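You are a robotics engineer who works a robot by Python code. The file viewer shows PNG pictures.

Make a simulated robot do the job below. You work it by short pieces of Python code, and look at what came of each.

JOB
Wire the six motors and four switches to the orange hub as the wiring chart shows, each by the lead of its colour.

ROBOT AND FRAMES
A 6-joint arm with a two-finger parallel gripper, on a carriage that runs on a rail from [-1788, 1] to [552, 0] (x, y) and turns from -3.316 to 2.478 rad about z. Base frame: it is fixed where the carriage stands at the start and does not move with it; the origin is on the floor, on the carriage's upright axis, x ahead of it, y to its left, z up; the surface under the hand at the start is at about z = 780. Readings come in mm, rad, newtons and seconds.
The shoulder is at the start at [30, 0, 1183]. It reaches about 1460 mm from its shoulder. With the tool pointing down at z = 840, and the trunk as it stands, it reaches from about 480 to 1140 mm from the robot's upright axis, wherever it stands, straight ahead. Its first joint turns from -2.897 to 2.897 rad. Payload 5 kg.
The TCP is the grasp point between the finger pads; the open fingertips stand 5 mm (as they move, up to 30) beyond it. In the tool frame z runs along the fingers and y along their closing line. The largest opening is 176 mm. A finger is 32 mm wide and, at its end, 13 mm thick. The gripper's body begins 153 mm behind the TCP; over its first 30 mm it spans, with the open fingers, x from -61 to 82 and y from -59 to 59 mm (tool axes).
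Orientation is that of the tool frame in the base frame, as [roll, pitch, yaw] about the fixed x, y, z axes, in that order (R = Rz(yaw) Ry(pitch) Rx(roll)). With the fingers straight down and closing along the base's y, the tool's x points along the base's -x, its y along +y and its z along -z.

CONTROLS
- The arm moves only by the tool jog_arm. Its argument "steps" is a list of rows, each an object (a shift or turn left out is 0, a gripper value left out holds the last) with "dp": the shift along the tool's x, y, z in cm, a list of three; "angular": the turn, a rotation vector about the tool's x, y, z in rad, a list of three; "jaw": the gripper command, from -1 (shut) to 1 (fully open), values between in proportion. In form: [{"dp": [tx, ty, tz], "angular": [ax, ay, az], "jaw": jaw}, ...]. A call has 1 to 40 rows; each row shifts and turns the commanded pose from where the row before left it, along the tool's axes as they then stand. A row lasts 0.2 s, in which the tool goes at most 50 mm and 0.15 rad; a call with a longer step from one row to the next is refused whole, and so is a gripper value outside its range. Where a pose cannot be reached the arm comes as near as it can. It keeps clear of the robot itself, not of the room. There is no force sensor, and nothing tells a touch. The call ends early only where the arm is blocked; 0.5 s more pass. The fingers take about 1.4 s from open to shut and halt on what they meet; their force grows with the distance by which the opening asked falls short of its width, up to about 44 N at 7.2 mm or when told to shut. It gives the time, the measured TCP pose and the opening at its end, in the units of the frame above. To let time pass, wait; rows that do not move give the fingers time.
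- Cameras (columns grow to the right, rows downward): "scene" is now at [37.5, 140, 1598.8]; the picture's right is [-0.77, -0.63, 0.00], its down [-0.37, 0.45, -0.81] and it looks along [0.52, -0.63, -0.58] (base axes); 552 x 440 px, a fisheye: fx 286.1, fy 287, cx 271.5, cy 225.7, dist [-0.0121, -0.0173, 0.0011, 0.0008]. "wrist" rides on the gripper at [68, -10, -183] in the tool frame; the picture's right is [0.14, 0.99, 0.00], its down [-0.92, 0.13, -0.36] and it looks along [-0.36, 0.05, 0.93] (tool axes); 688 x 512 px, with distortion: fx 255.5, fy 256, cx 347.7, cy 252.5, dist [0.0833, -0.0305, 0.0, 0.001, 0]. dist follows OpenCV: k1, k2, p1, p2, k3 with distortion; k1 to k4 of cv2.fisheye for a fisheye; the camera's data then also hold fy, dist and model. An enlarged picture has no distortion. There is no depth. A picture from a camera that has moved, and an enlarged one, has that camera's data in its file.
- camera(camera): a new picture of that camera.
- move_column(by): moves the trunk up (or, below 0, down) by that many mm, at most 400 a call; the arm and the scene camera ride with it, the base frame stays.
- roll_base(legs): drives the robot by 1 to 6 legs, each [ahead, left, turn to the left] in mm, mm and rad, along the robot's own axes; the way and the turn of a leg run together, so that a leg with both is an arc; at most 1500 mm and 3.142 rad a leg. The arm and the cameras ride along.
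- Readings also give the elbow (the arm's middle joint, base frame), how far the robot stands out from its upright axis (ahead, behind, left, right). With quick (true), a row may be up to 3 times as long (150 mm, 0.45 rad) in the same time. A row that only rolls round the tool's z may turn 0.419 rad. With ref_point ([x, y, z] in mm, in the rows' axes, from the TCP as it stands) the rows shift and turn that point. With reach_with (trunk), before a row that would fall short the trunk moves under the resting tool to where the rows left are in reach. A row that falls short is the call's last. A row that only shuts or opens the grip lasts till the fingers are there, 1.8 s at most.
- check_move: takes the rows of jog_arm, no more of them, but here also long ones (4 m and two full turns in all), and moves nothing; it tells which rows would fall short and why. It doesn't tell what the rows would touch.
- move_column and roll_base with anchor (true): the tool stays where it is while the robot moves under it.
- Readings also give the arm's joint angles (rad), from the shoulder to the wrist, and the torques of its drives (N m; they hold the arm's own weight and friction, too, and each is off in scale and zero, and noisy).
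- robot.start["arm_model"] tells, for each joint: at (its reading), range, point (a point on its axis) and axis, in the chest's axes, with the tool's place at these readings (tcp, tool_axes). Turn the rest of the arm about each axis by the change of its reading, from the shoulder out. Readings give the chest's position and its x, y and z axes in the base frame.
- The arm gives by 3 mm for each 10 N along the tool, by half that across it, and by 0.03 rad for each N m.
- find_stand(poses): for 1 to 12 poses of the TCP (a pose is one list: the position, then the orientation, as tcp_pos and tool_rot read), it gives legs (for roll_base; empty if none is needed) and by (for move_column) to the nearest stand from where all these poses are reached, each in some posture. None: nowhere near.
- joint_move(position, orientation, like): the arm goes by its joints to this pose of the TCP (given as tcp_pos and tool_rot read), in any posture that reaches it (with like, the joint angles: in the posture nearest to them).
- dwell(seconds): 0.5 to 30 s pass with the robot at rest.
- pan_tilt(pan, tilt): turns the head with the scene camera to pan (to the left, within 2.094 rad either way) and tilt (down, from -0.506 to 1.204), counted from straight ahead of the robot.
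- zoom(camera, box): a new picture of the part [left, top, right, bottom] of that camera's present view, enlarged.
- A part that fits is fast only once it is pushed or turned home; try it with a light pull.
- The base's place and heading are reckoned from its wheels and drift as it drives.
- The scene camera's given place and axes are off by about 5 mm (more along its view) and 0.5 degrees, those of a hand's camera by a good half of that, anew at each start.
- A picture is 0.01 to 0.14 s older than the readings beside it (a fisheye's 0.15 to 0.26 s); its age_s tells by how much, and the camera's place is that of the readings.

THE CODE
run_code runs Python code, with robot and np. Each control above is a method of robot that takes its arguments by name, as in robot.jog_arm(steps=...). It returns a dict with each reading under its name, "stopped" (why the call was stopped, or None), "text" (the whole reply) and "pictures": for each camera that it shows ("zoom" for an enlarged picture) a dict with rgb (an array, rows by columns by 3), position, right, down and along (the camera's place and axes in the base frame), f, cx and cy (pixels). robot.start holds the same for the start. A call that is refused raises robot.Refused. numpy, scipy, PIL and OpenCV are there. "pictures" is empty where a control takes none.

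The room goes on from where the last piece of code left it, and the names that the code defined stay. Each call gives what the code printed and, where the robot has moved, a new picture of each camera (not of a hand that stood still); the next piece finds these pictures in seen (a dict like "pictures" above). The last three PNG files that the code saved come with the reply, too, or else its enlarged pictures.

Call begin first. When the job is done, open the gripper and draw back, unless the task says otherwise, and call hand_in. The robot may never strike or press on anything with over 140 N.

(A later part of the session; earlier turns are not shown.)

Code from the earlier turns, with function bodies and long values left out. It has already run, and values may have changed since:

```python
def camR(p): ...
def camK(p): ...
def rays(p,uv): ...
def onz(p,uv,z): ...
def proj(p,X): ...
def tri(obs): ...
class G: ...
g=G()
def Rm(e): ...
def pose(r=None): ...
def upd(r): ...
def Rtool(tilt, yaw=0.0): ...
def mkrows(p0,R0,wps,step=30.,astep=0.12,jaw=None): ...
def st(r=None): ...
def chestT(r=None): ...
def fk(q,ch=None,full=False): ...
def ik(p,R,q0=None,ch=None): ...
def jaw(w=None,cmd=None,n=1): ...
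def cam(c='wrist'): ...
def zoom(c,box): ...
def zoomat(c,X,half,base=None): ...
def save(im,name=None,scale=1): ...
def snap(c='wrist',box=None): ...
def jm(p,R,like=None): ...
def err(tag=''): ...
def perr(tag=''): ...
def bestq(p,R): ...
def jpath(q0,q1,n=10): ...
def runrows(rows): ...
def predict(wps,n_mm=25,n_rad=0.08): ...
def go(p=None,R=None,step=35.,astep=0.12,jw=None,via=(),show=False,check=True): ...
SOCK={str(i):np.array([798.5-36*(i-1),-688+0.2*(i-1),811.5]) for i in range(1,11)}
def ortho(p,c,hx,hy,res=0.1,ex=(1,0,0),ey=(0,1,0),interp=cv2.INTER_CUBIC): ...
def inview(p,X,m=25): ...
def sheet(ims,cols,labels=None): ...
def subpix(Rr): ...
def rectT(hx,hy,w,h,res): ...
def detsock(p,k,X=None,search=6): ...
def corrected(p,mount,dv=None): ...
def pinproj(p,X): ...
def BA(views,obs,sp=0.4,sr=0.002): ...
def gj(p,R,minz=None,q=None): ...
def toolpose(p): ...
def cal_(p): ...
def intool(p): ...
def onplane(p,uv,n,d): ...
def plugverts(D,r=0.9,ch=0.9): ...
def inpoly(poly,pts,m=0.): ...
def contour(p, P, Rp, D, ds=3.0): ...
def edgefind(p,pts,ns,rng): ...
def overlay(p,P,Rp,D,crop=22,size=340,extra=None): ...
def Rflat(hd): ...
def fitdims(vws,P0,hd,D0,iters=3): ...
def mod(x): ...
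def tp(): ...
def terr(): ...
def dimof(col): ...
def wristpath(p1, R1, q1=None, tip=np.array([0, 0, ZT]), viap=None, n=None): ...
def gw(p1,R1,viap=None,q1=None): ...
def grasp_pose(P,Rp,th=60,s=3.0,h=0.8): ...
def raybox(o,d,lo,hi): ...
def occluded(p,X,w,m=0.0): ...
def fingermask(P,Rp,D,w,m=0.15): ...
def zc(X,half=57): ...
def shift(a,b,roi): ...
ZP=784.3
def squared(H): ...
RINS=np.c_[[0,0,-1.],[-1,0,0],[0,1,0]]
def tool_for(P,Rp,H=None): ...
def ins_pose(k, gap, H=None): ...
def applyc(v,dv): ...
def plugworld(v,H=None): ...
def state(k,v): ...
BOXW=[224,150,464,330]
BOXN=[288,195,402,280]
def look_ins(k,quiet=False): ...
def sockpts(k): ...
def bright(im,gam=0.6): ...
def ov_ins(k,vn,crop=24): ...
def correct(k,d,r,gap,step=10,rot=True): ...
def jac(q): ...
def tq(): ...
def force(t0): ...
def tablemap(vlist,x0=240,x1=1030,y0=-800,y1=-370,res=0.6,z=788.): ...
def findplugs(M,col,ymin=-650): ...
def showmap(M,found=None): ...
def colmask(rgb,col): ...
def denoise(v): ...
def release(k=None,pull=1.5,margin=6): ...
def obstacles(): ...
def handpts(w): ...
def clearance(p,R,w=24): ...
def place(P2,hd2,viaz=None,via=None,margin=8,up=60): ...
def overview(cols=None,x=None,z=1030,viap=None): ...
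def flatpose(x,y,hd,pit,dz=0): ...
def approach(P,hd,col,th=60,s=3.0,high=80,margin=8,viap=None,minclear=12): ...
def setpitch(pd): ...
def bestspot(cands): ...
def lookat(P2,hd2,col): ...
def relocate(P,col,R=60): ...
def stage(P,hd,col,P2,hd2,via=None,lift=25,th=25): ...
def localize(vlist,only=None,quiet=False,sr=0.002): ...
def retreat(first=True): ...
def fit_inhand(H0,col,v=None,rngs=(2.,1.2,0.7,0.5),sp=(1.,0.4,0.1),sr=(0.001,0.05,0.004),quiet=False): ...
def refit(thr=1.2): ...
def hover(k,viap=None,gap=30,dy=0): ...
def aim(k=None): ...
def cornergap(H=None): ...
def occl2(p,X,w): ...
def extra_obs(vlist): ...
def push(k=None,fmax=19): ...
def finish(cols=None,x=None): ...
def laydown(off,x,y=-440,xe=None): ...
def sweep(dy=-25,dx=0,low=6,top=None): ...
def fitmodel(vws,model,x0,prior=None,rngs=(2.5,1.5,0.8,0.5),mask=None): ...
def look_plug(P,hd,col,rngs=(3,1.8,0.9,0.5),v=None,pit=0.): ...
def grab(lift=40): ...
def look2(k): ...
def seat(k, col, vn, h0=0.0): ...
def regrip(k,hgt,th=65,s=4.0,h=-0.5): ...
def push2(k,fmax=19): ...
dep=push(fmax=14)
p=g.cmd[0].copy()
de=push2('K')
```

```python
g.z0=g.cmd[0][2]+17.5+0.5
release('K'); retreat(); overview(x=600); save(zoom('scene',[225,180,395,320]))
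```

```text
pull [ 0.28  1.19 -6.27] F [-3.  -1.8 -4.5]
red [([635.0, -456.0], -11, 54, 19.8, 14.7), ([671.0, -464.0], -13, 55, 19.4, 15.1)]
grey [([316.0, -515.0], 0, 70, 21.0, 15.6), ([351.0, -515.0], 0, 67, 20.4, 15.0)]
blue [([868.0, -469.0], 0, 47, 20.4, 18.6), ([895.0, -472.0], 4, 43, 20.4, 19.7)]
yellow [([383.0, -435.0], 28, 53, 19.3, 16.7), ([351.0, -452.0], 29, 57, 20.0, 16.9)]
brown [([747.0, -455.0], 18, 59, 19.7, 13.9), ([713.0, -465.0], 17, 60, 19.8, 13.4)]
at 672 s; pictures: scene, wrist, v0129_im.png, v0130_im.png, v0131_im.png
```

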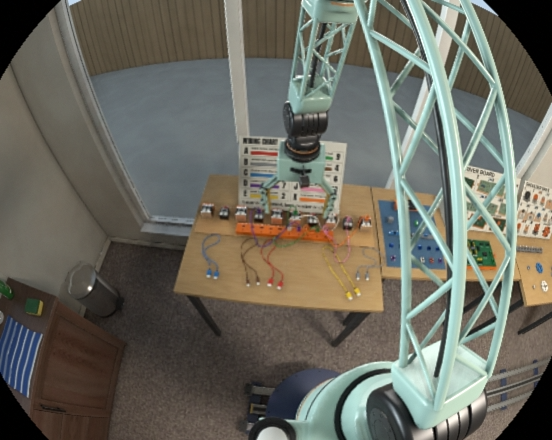

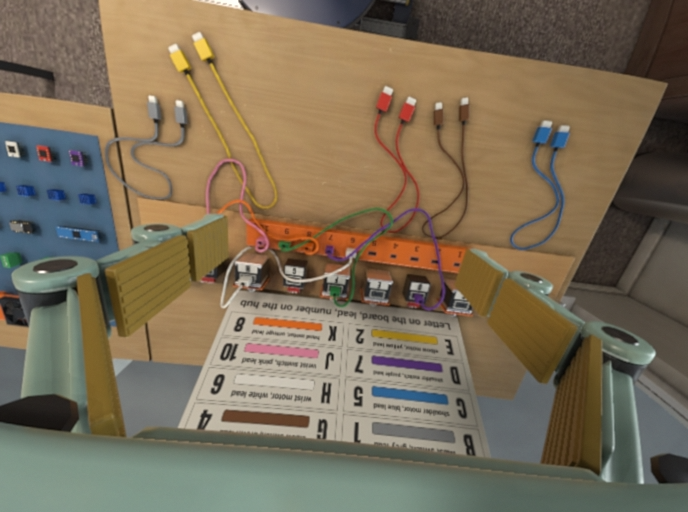

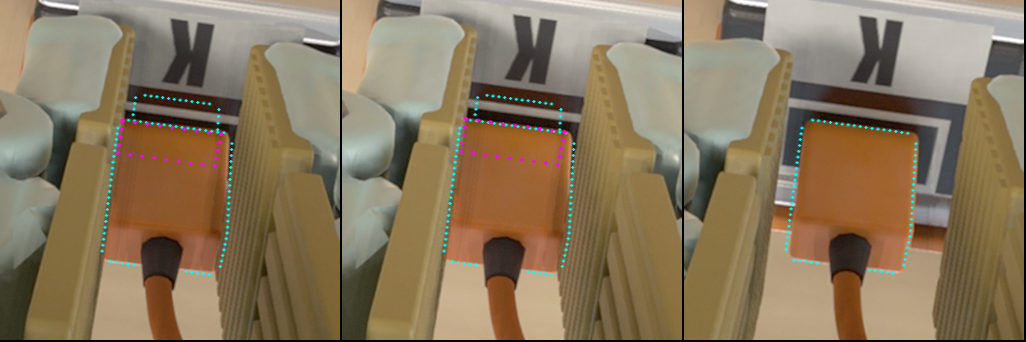

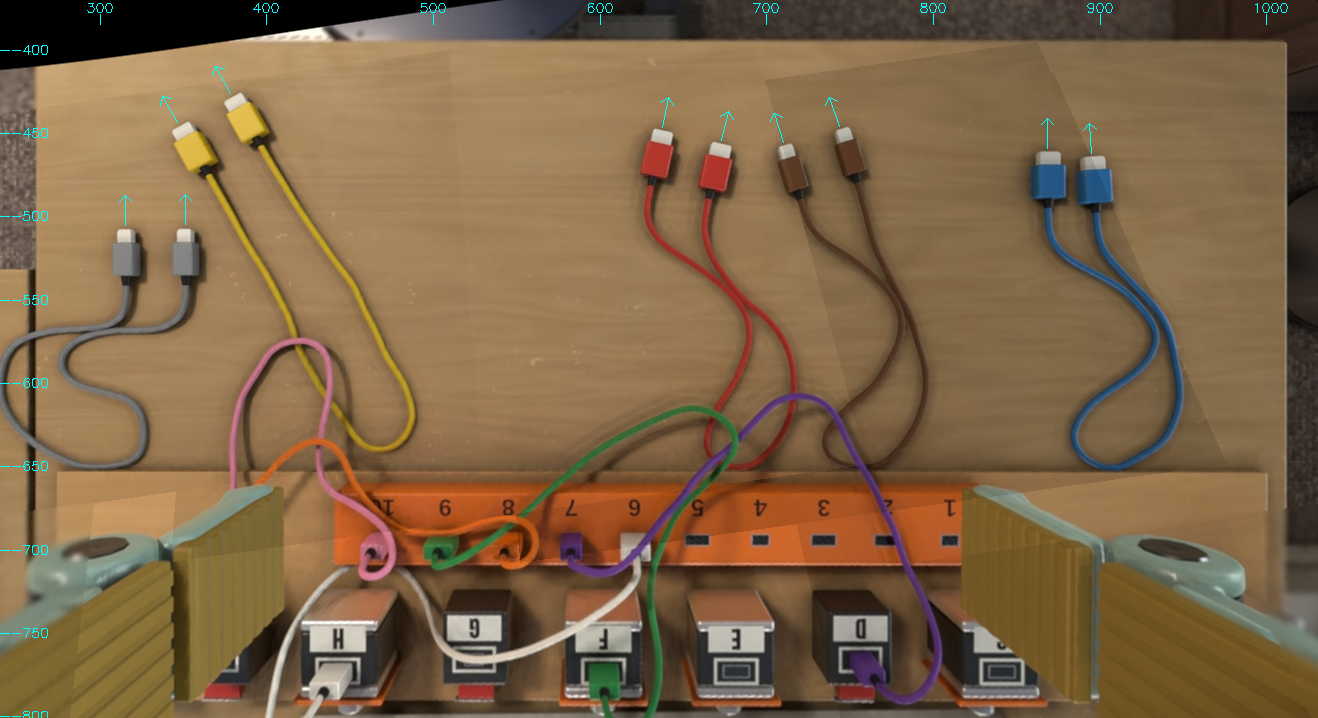

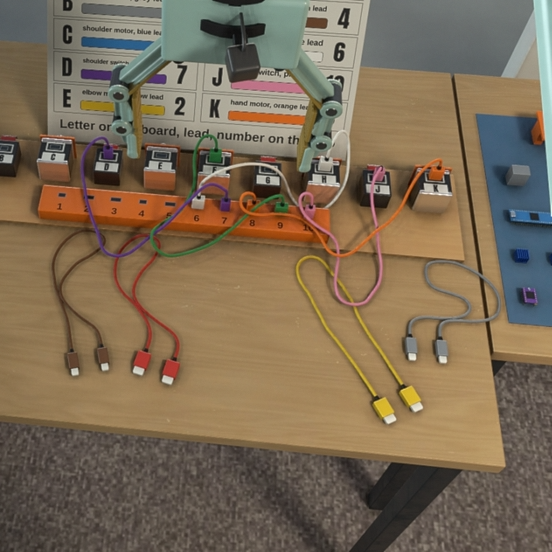

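```python
approach(np.array([713,-465,ZP]),17,'brown',s=3.0); grab()
hover('4',viap=[[705,-540,890],[691,-640,900]],gap=45); save(zoom('scene',[200,180,370,320]))
```

```text
clearance (53, 23, 'hub')
plug [ 714.53 -462.44   16.46   -0.  ] inl 1.00 n 93
plug [ 712.72 -462.69   16.57   -0.  ] inl 0.84 n 132
plug [ 713.5  -463.39   16.54   -0.  ] inl 0.92 n 132
plug [ 715.09 -463.38   16.48   -0.  ] inl 0.93 n 131
in tool [-4.21  0.21 42.94] want [-4.34  0.03 42.2 ] dtq [ 0.38  0.5  -0.51 -0.08  0.06 -0.01]
width 11.8 11.8
inhand d [-0.06  0.07 -0.01  0.01  0.15  0.02] inl 1.00 n 52
inhand d [ 0.01 -0.08 -0.    0.01  0.53  0.01] inl 0.98 n 52
inhand d [ 0.01 -0.02 -0.    0.01  0.11  0.02] inl 1.00 n 52
H [-4.3  -0.06 43.  ] pitch 60.3 corner gap 1.8
inhand d [ 0.03 -0.01  0.01 -0.01 -0.34  0.02] inl 1.00 n 51
loc ['1', '3', '4', '5', 'C', '3', '4', 'L3', 'L4', 'L6', 'LC', 'LF'] [ 0.28 -0.89 -1.  ] [-0.5 -0.4  0.3] chi2 11.8
4 tip off [ 0.9   0.78 45.55] rot mrad [-4.5  2.4 -1.7]
at 690 s; pictures: scene, wrist, v0132_im.png, v0133_im.png, v0134_im.png
```

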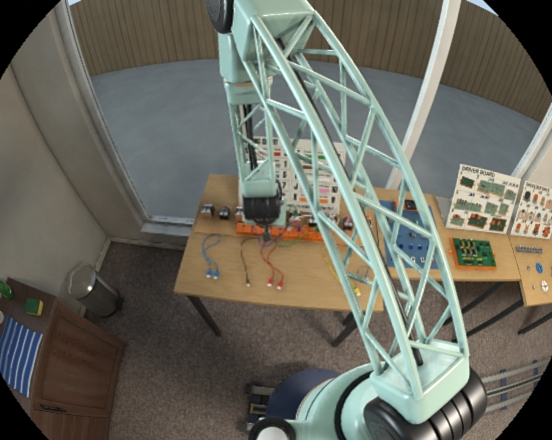

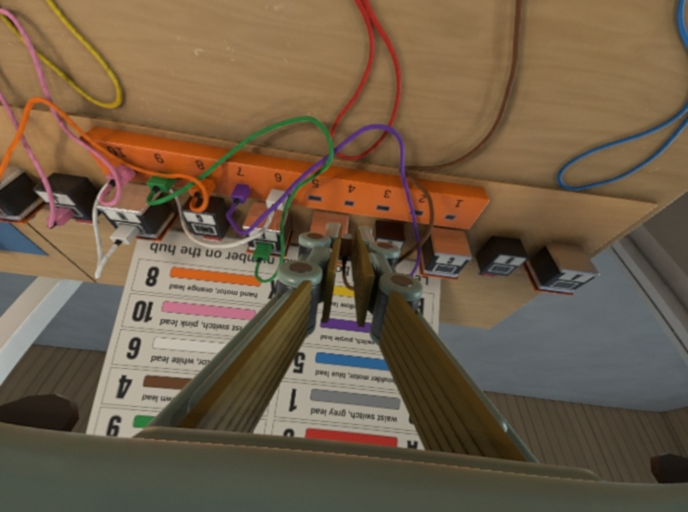

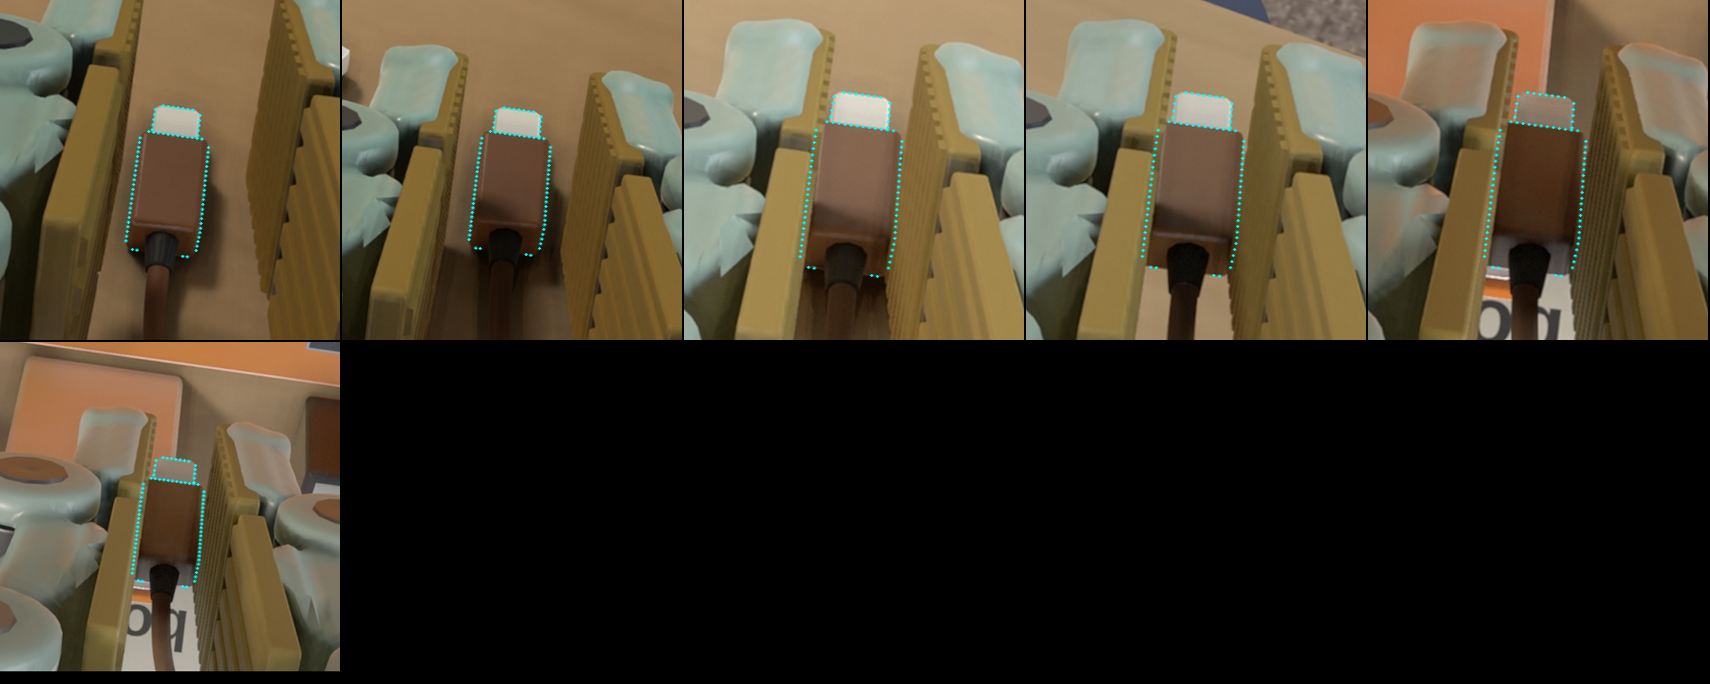

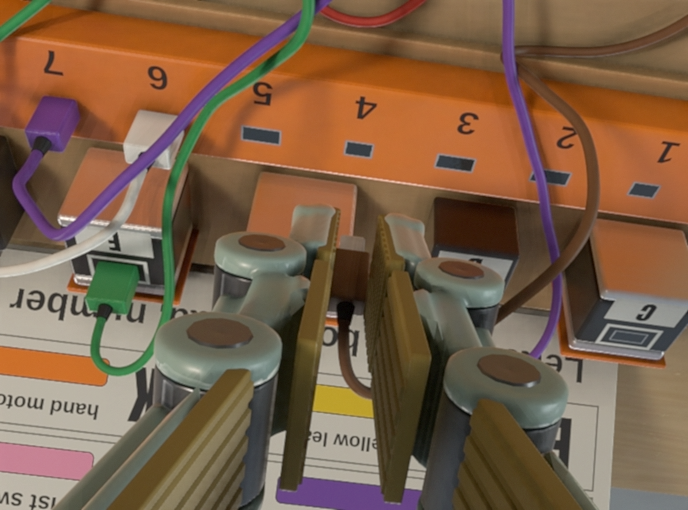

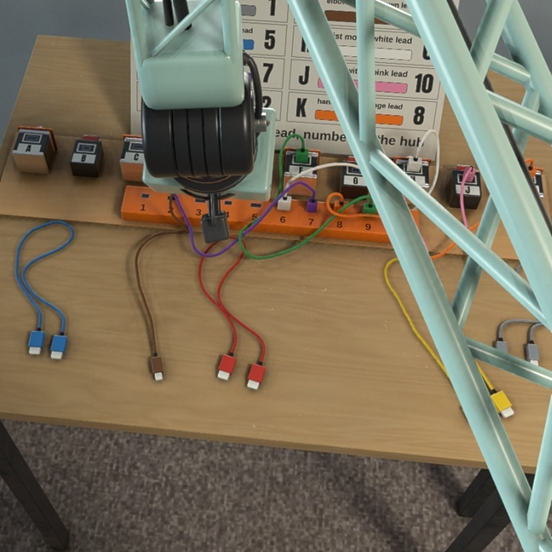

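```python
finish(['brown','red','blue'],x=680); save(zoom('scene',[200,180,370,320]))
```

```text
loc ['L3', 'L4', 'L6', 'LC', 'L3', 'L4'] [0.04 0.62 0.13] [ 0.7  1.  -0.4] chi2 4.0
4 tip off [-0.04  0.83  9.12] rot mrad [-5.4  3.8 -1.6]
loc ['L6', 'L3'] [ 0.04  0.57 -0.16] [1.  0.7 0.8] chi2 1.3
4 tip off [-0.01  1.07  3.33] rot mrad [-1.9  3.4 -1.1]
loc ['L6', 'L3'] [0.84 0.09 0.61] [-0.7 -0.7  1.6] chi2 3.2
4 tip off [ 0.11 -0.01  2.12] rot mrad [-2.   2.3  0.1]
-2 [ 0.31 -0.08 -1.54] eff -1.47 F [-1.2  0.7  4.1] ['L6', 'L3']
-5 [ 0.71 -0.01 -2.42] eff -2.41 F [-0.1  1.3  7.3] ['L3', 'L6', 'LC', 'L3']
-8 [ 0.36 -0.06 -4.05] eff -3.99 F [-0.6  3.7 10.3] ['L3', 'L6', 'L3']
-11 [ 0.31 -0.1  -6.89] eff -6.80 F [-0.   3.1  8.9] ['L2', 'L3', 'L4', 'L6', 'L3', 'L4']
-13.5 [ 0.29 -0.1  -8.81] eff -8.71 F [-0.9  2.8  8.8] ['L2', 'L3', 'L4', 'L6', 'L3', 'L4']
-15.5 [ 0.29 -0.15 -8.84] eff -8.70 F [-1.1  3.2 13. ] ['L2', 'L3', 'L4', 'L6', 'L3', 'L4']
-17.5 [ 0.31 -0.21 -8.92] eff -8.73 F [-1.6  3.8 19.6] ['L2', 'L3', 'L4', 'L6', 'L3', 'L4']
pull [ 0.41 -0.02 -8.76] F [-3.5  0.1 -3.8]
brown [([748.0, -453.0], 18, 65, 19.9, 12.7)]
red [([637.0, -455.0], -14, 50, 19.5, 16.3), ([671.0, -462.0], -13, 55, 19.5, 15.2)]
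blue [([870.0, -467.0], 0, 51, 20.4, 17.4), ([897.0, -470.0], 0, 58, 20.4, 18.0)]
at 709 s; pictures: scene, wrist, v0135_im.png, v0136_im.png, v0137_im.png
```

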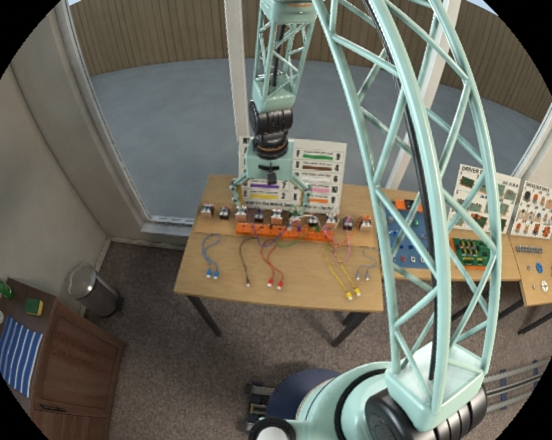

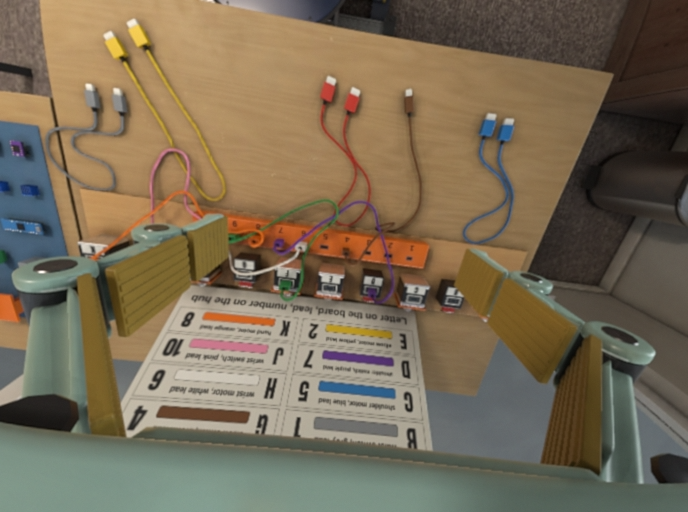

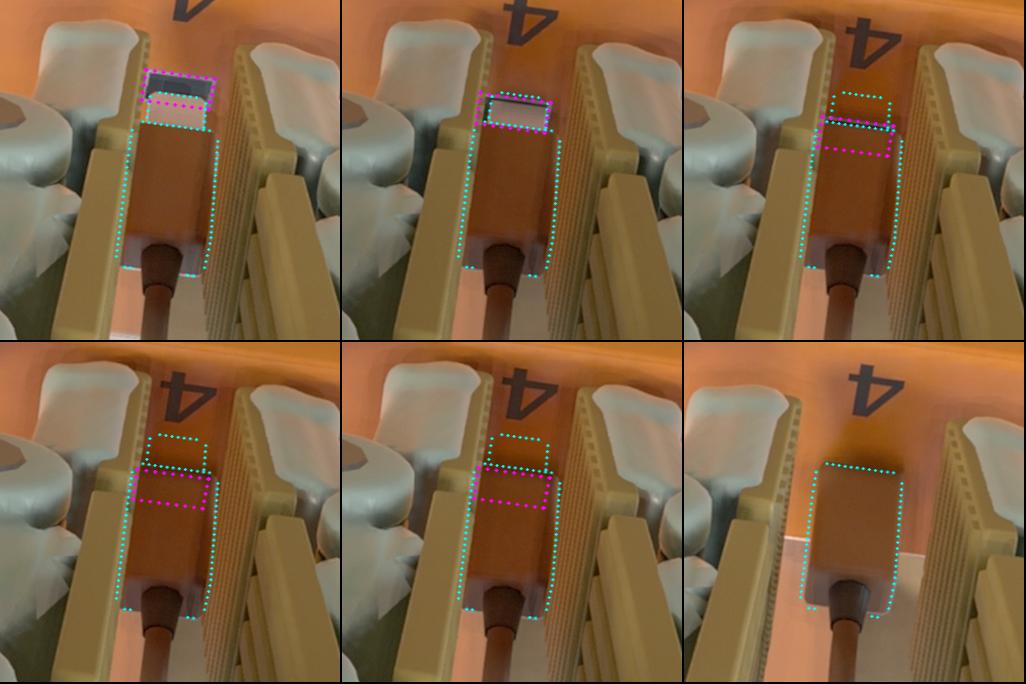

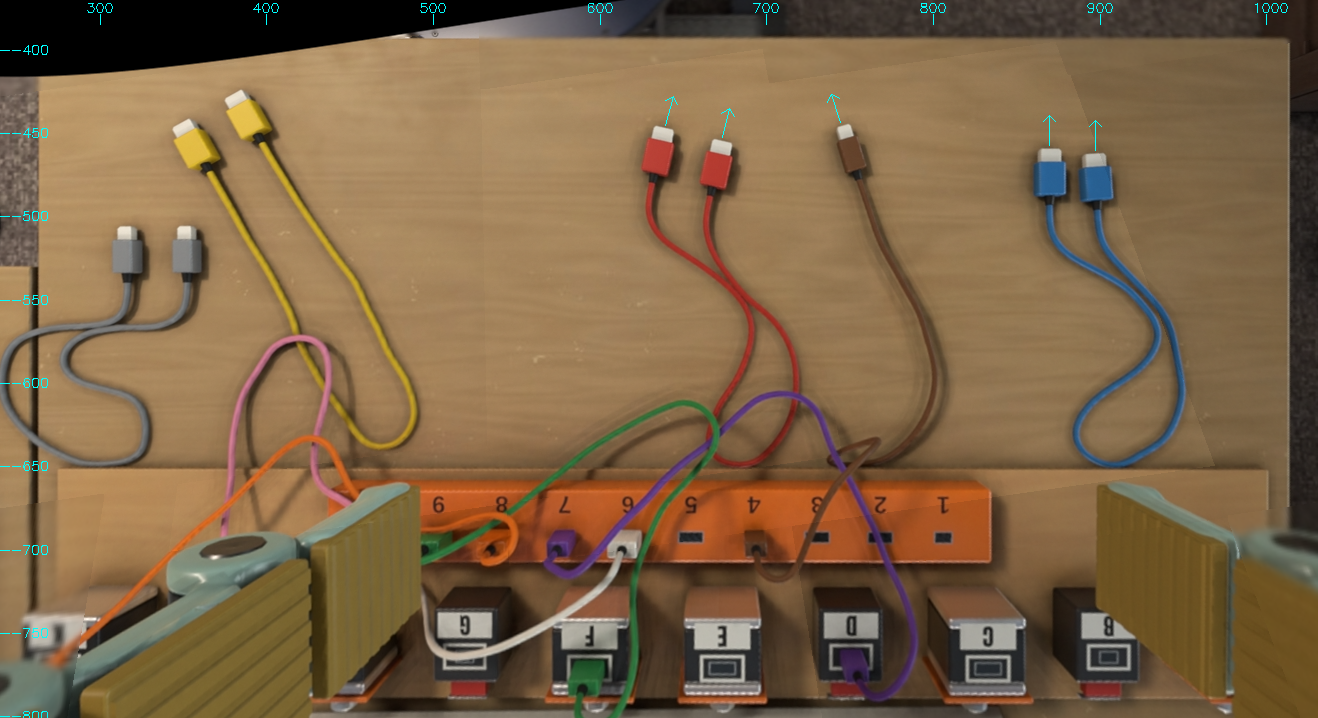

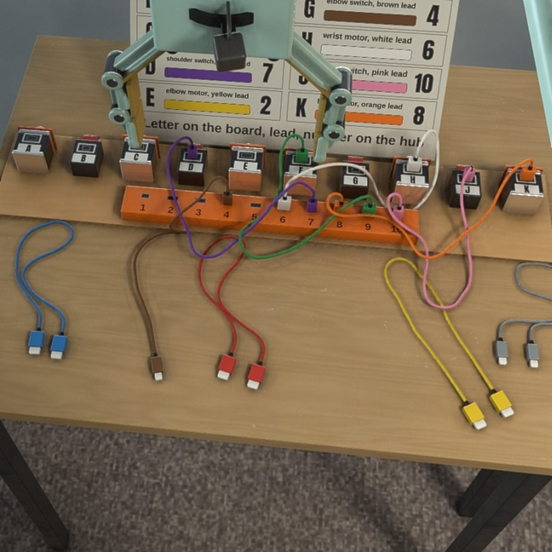

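```python
approach(np.array([748,-453,ZP]),18,'brown',s=3.0); grab()
hover('G',viap=[[700,-490,880],[580,-560,910],[535,-680,930]],gap=55); save(zoom('scene',[220,180,390,320]))
```

```text
clearance (65, 23, 'hub')
plug [ 748.13 -453.37   16.83   -0.  ] inl 0.98 n 128
plug [ 747.87 -454.81   16.87   -0.  ] inl 0.98 n 129
plug [ 748.04 -453.59   16.8     0.  ] inl 0.98 n 129
plug [ 748.43 -452.13   16.79   -0.  ] inl 0.98 n 131
in tool [-3.66  0.01 42.53] want [-4.34  0.   42.2 ] dtq [ 0.96  1.02  0.67 -0.39 -0.5   0.09]
width 12.1 12.1
inhand d [-0.06 -0.22 -0.02  0.01  0.    0.04] inl 1.00 n 52
inhand d [ 0.03 -0.09 -0.    0.    0.69  0.11] inl 1.00 n 52
inhand d [ 0.01  0.02 -0.01  0.01 -0.16  0.05] inl 1.00 n 52
H [-3.45 -0.06 42.64] pitch 60.3 corner gap 1.9
inhand d [-0.03  0.05  0.01 -0.01 -0.72 -0.02] inl 0.92 n 52
loc ['LG', 'LH'] [0.37 0.24 0.7 ] [-0.6 -0.8  0.1] chi2 1.9
G tip off [ 0.81  1.78 55.51] rot mrad [-1.2 -0.8  3.5]
at 728 s; pictures: scene, wrist, v0138_im.png, v0139_im.png, v0140_im.png
```

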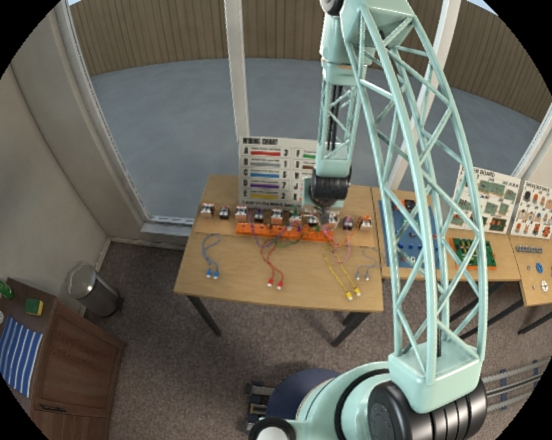

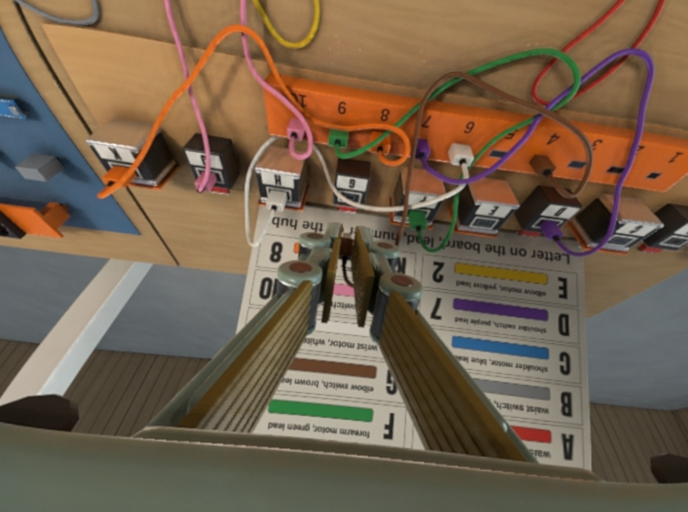

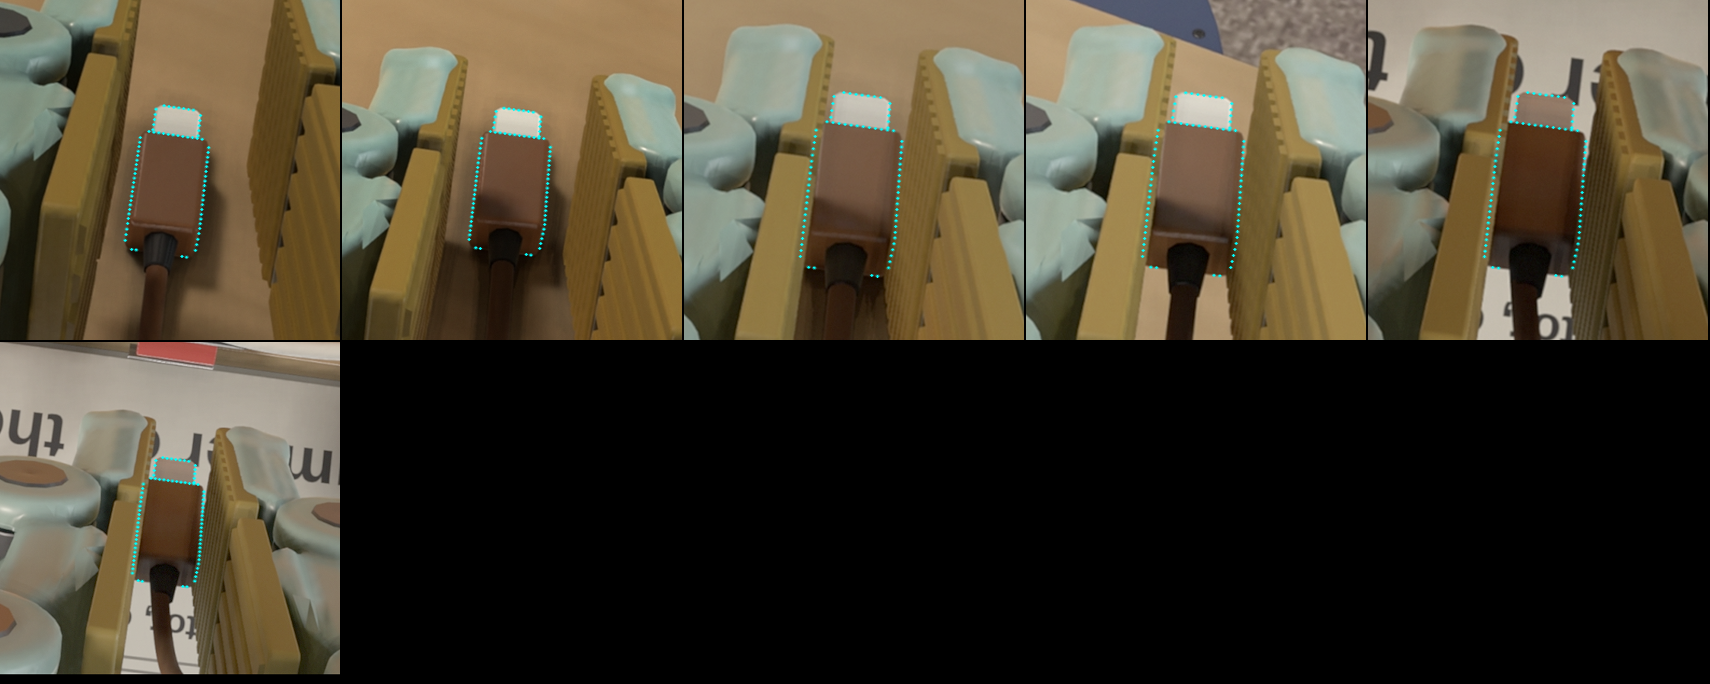

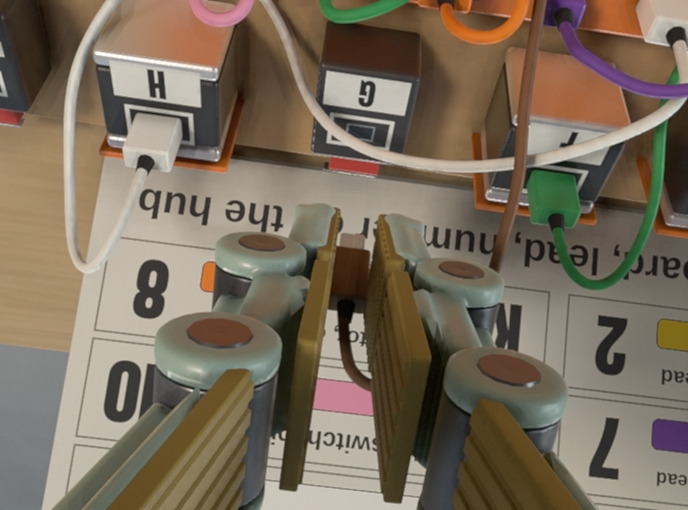

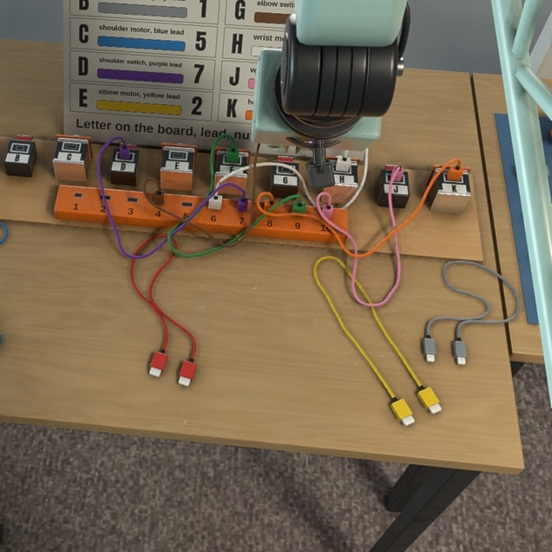

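```python
sweep(dy=-22,low=8)
```

```text
inhand d [ 0.02  0.09 -0.    0.   -1.51  0.14] inl 0.98 n 52
plug moved in hand; H [-3.31 -0.06 42.49] pitch 59.4
loc ['LF', 'LH'] [0.22 0.43 0.22] [0.3 0.1 0.8] chi2 0.8
G tip off [1.14 0.97 9.1 ] rot mrad [-1.6 -0.7  0.6]
corner gap 1.5274611131977294
at 732 s; pictures: scene, wrist, v0141_im.png, v0142_im.png
```

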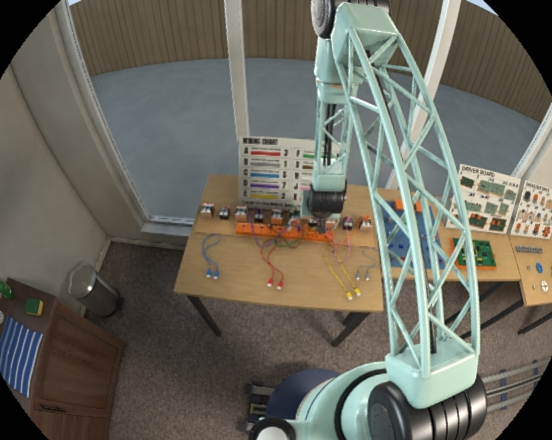

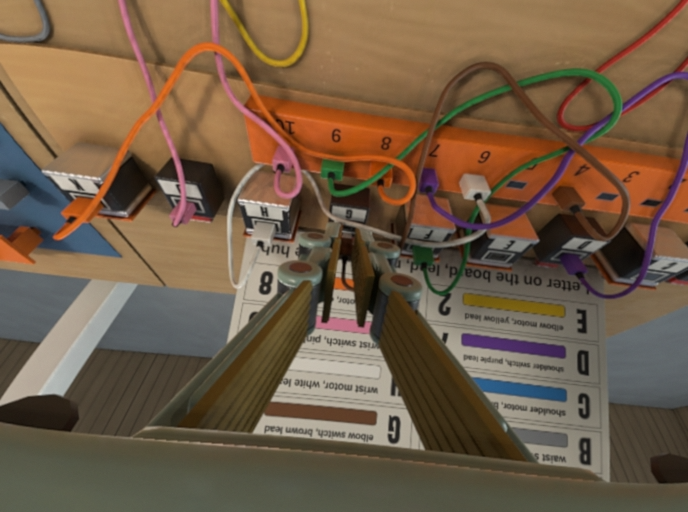

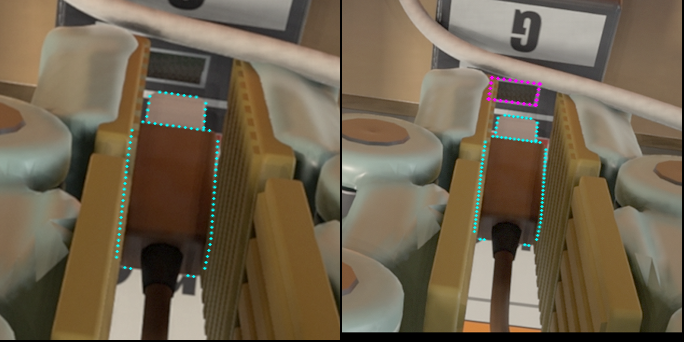

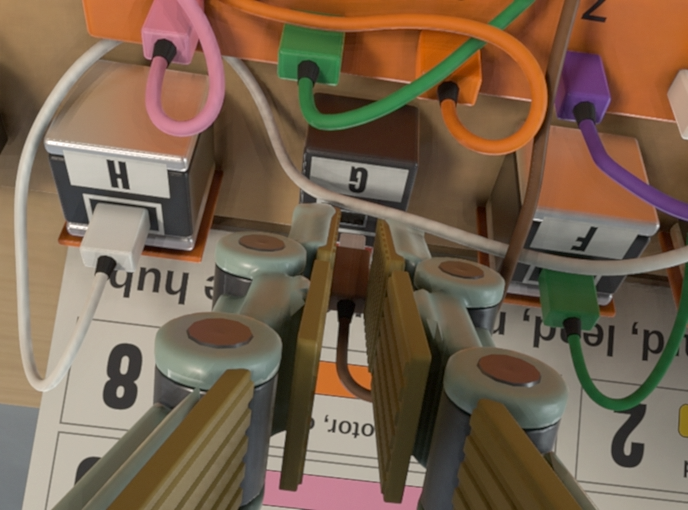

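```python
finish(x=620); save(zoom('scene',[215,180,385,320]))
```

```text
loc ['LH'] [ 0.07 -0.21  0.2 ] [-0.5  0.   0.2] chi2 0.3
G tip off [0.13 0.05 2.78] rot mrad [-2.1 -1.3  1.3]
-2 [ 1.04  0.18 -2.38] eff -2.55 F [-0.1 -0.8  2.2] ['LH']
-5 [ 0.33 -0.12 -4.23] eff -4.12 F [-2.3 -1.4  7.6] ['LH']
-8 [ 0.51  0.58 -6.21] eff -6.76 F [-0.8 -2.6  6.5] ['LH']
-11 [ 0.23 -0.21 -9.05] eff -8.85 F [-0.7 -3.8  7.9] ['LH']
-13.5 [ 0.55  0.63 -8.47] eff -9.05 F [-0.7  0.3 18. ] ['LH']
-15.5 [ 0.56  0.63 -8.48] eff -9.06 F [-2.6 -2.3 19. ] ['LH']
-17.5 [ 0.55  0.28 -8.9 ] eff -9.17 F [-1.9 -0.1 24.8] ['L8', 'LH']
pull [ 0.6   0.54 -8.68] F [ 0.6 -2.4 -1.9]
red [([636.0, -455.0], -14, 52, 19.5, 14.6), ([671.0, -463.0], -14, 53, 19.5, 15.1)]
grey [([316.0, -514.0], 0, 72, 20.4, 15.6), ([351.0, -514.0], 0, 71, 20.4, 15.0)]
blue [([869.0, -468.0], 0, 48, 20.4, 18.0), ([895.0, -472.0], 5, 46, 20.2, 19.3)]
yellow [([383.0, -433.0], 29, 60, 19.8, 17.3), ([351.0, -450.0], 29, 58, 19.9, 17.4)]
brown [([1001.0, -400.0], 90, -72, 37.8, 28.8)]
at 749 s; pictures: scene, wrist, v0143_im.png, v0144_im.png, v0145_im.png
```

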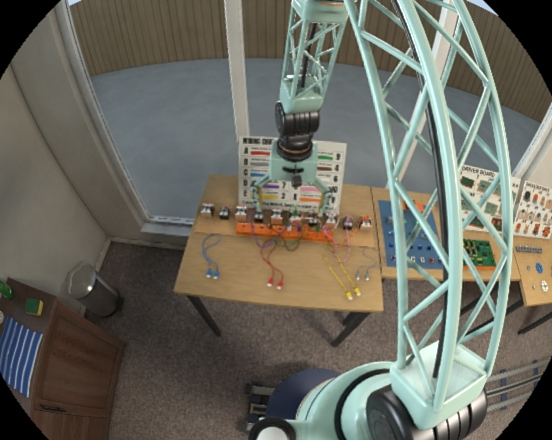

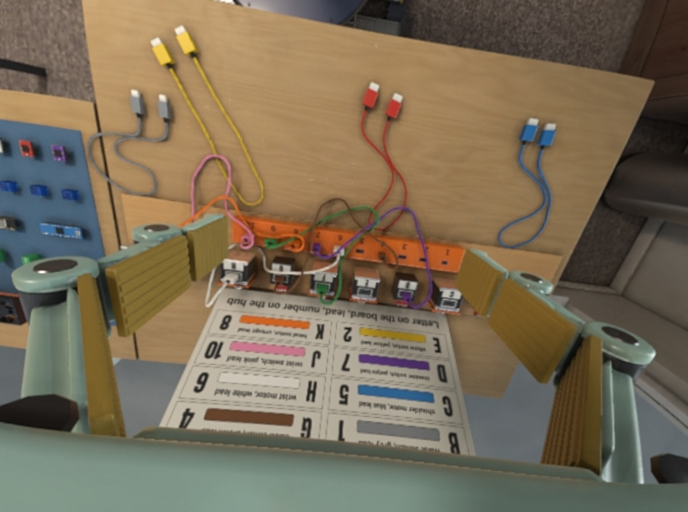

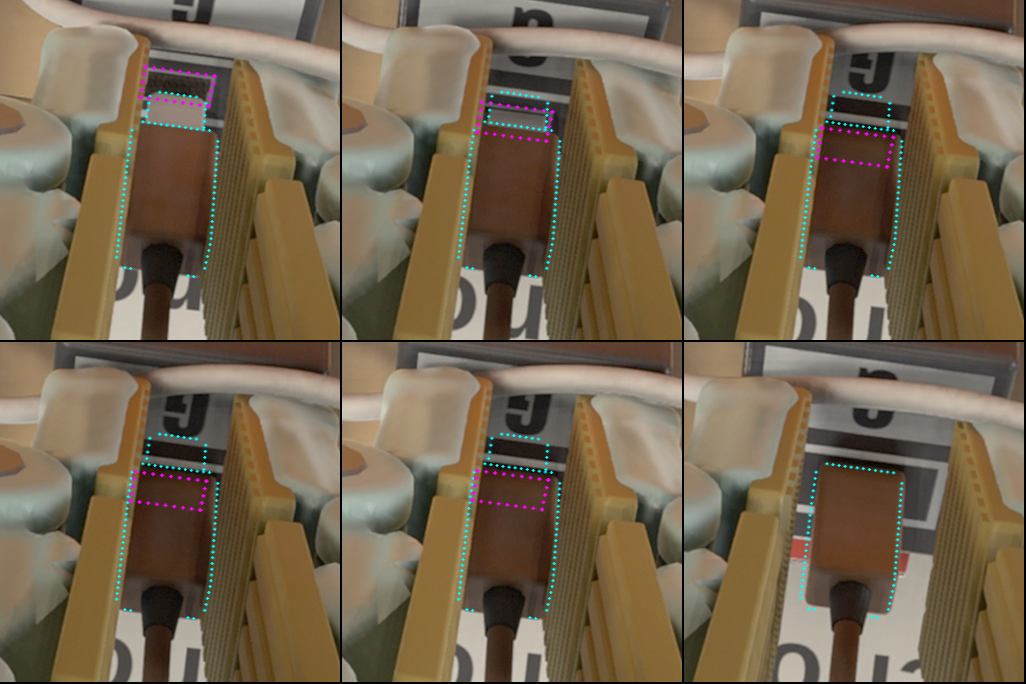

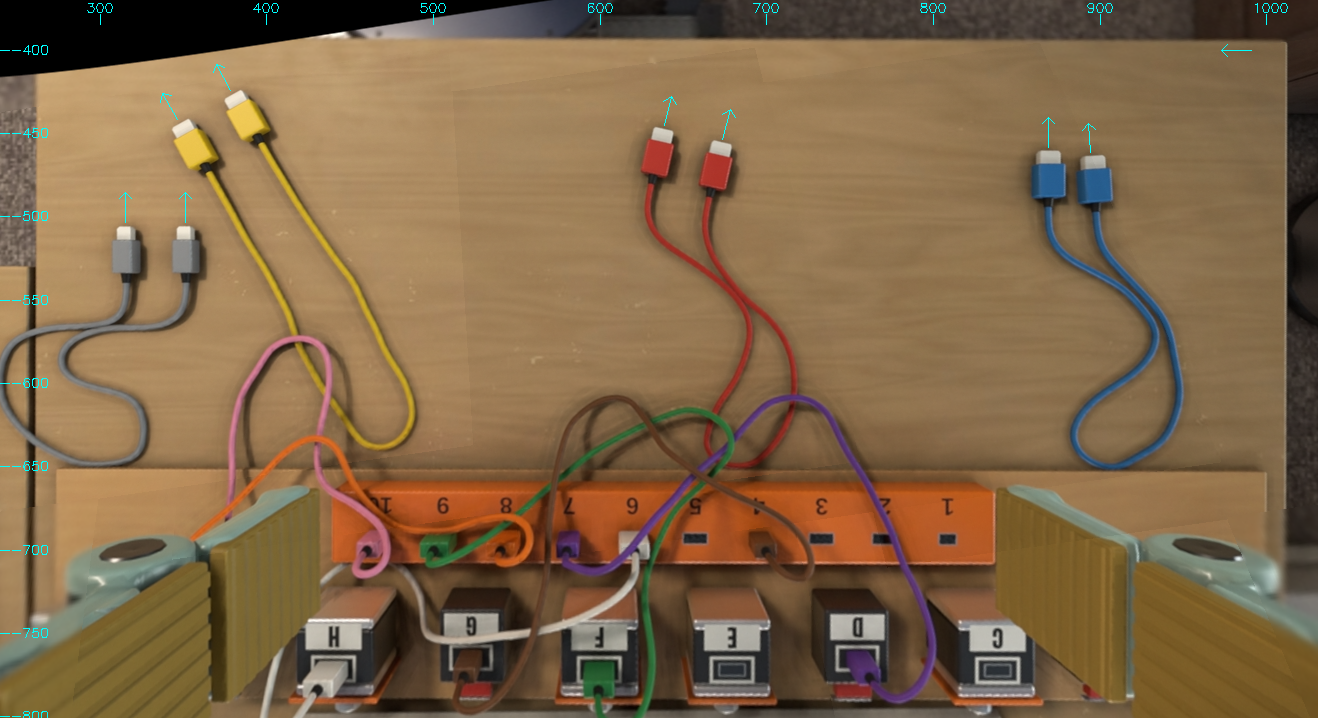

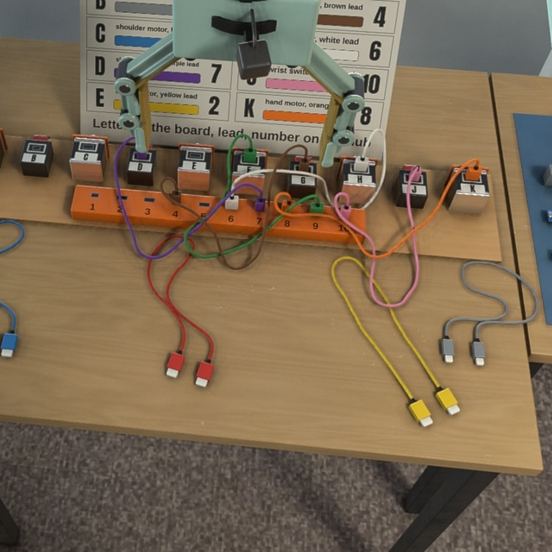

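```python
Pb=np.array([869,-468,ZP]); hb=0
pg,Rg=grasp_pose(Pb,Rflat(hb),50,-11,0.6); print(clearance(pg,Rg))
jaw(22); gw(pg+[0,0,80],Rg); go(pg+[0,0,22],step=20)
Pb,hb,v,info=look_plug(Pb,hb,'blue',v=denoise(zc(Pb))); g.ov=[overlay(v,Pb,info['Rp'],dimof('blue'),crop=45)]
pg,Rg=grasp_pose(Pb,Rflat(hb),50,-11,0.8); jaw(11); go(pg+[0,0,8],Rg,step=8,check=False)
save(sheet(g.ov,1)); save(zc(Pb-[0,25,0],70))
```

```text
(91, 54, 'hub')
plug [ 869.08 -466.85   -0.      0.  ] inl 1.00 n 161
go err [ 0.22  4.52 -0.24] [3.3 1.7 3.2] mrad
at 756 s; pictures: scene, wrist, v0146_im.png, v0147_im.png
```

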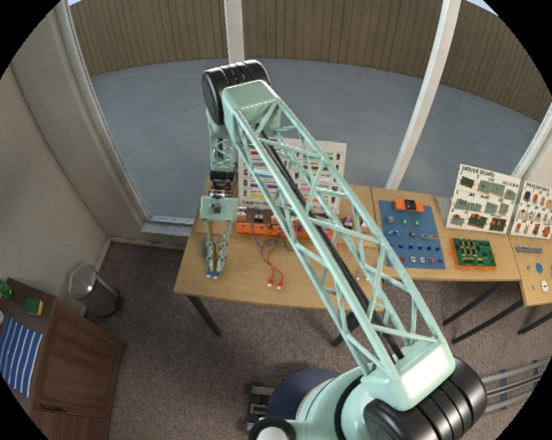

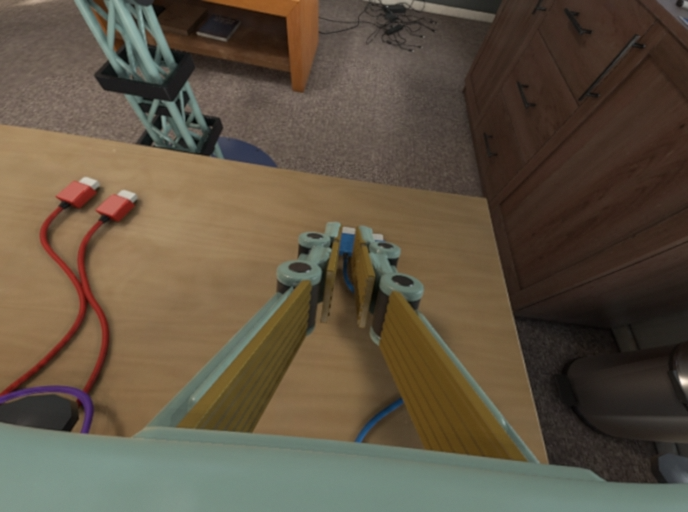

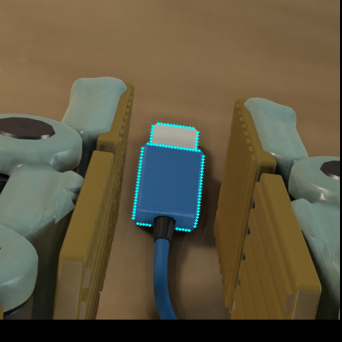

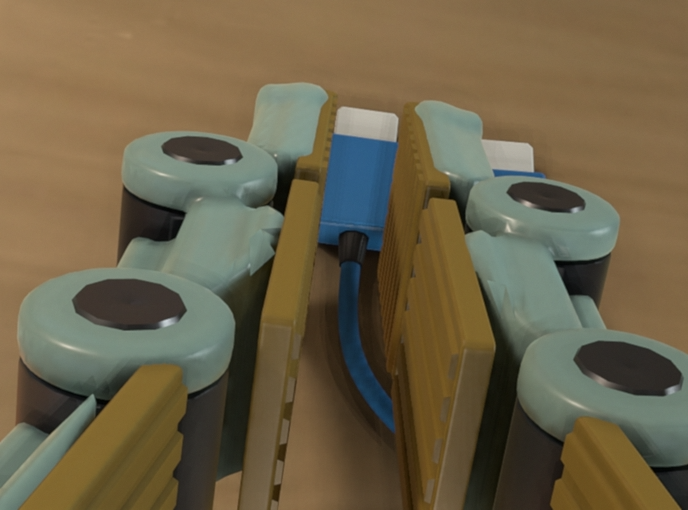

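```python
go(pg+[0,-2.5,3],check=False); perr(); t0=tq(); go(pg+[0,-2.5,0],check=False); perr(); print(tq()-t0)
jaw(1.5); print(g.r['width']); go(g.cmd[0]+[0,0,3],check=False); go(g.cmd[0]+[-38,22,0],step=8,check=False); go(g.cmd[0]+[0,0,-2.5],check=False)
jaw(14); go(g.cmd[0]+[0,-5,60],step=12,check=False); jaw(70)
g.ov=[]; P,hd,info=relocate([832,-447],'blue'); save(sheet(g.ov,1))
```

```text
err [0.62 3.62 0.66] [2.3 1.7 1.2] mrad
 err [ 0.32  1.82 -0.34] [3.3 1.  0.4] mrad
[ 0.08 -0.94  0.65 -0.08  0.06  0.07]
0.1
plug [ 834.81 -449.26   -1.72    0.  ] inl 1.00 n 163
clearance (63, 26, 'hub')
at 764 s; pictures: scene, wrist, v0148_im.png
```

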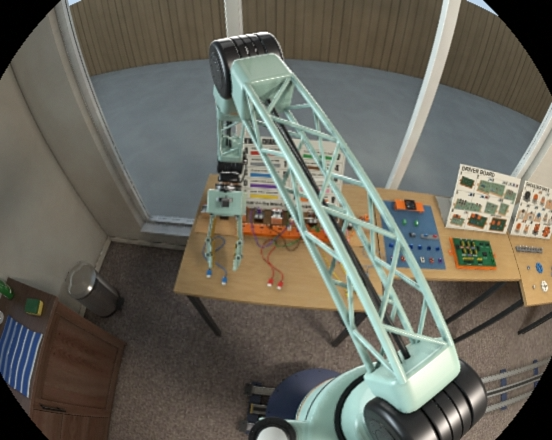

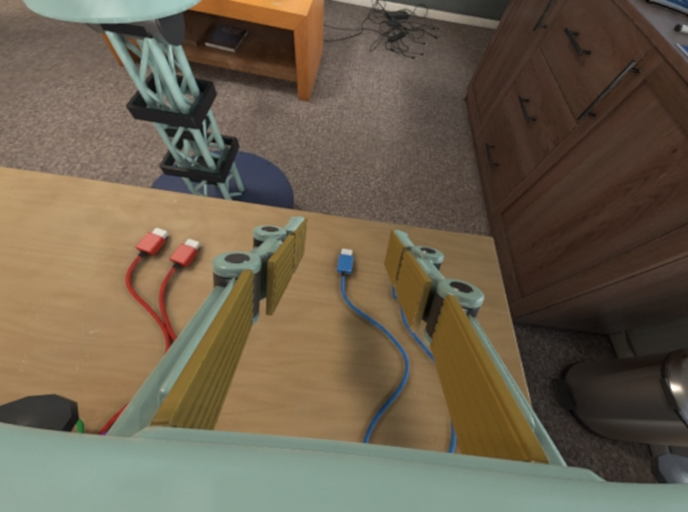

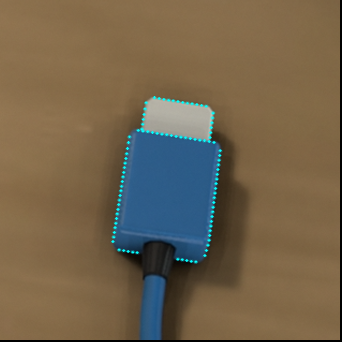

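```python
approach(P,hd,'blue',s=3.0); grab()
hover('C',viap=[[820,-540,890],[810,-690,905]],gap=32); save(zoom('scene',[170,180,340,320]))
```

```text
clearance (63, 26, 'hub')
plug [ 836.74 -448.3    -1.76   -0.  ] inl 1.00 n 159
plug [ 834.41 -448.02   -1.58   -0.  ] inl 0.99 n 155
plug [ 835.38 -449.06   -1.57   -0.  ] inl 1.00 n 156
plug [ 835.39 -448.4    -1.64   -0.  ] inl 0.98 n 155
in tool [-4.48 -0.16 40.73] want [-4.34  0.04 42.2 ] dtq [ 0.67  1.52 -1.13  0.   -0.66  0.06]
width 16.3 16.3
inhand d [ 0.08 -0.07 -0.03  0.01 -0.23 -0.11] inl 1.00 n 76
inhand d [-0.04 -0.06 -0.01  0.01  0.41 -0.19] inl 1.00 n 76
inhand d [ 0.02 -0.06  0.    0.    0.43  0.01] inl 1.00 n 77
H [-4.38  0.1  40.8 ] pitch 60.3 corner gap -0.1
inhand d [-0.    0.11  0.01 -0.01 -1.16  0.1 ] inl 0.95 n 76
loc ['B', 'C', 'C', 'LC', 'LD', 'LC', 'IC'] [ 0.41 -0.41 -0.96] [ 1.1  2.6 -0.5] chi2 12.7
C tip off [ 1.32  1.75 31.29] rot mrad [1.6 3.1 1.1]
at 779 s; pictures: scene, wrist, v0149_im.png, v0150_im.png, v0151_im.png
```

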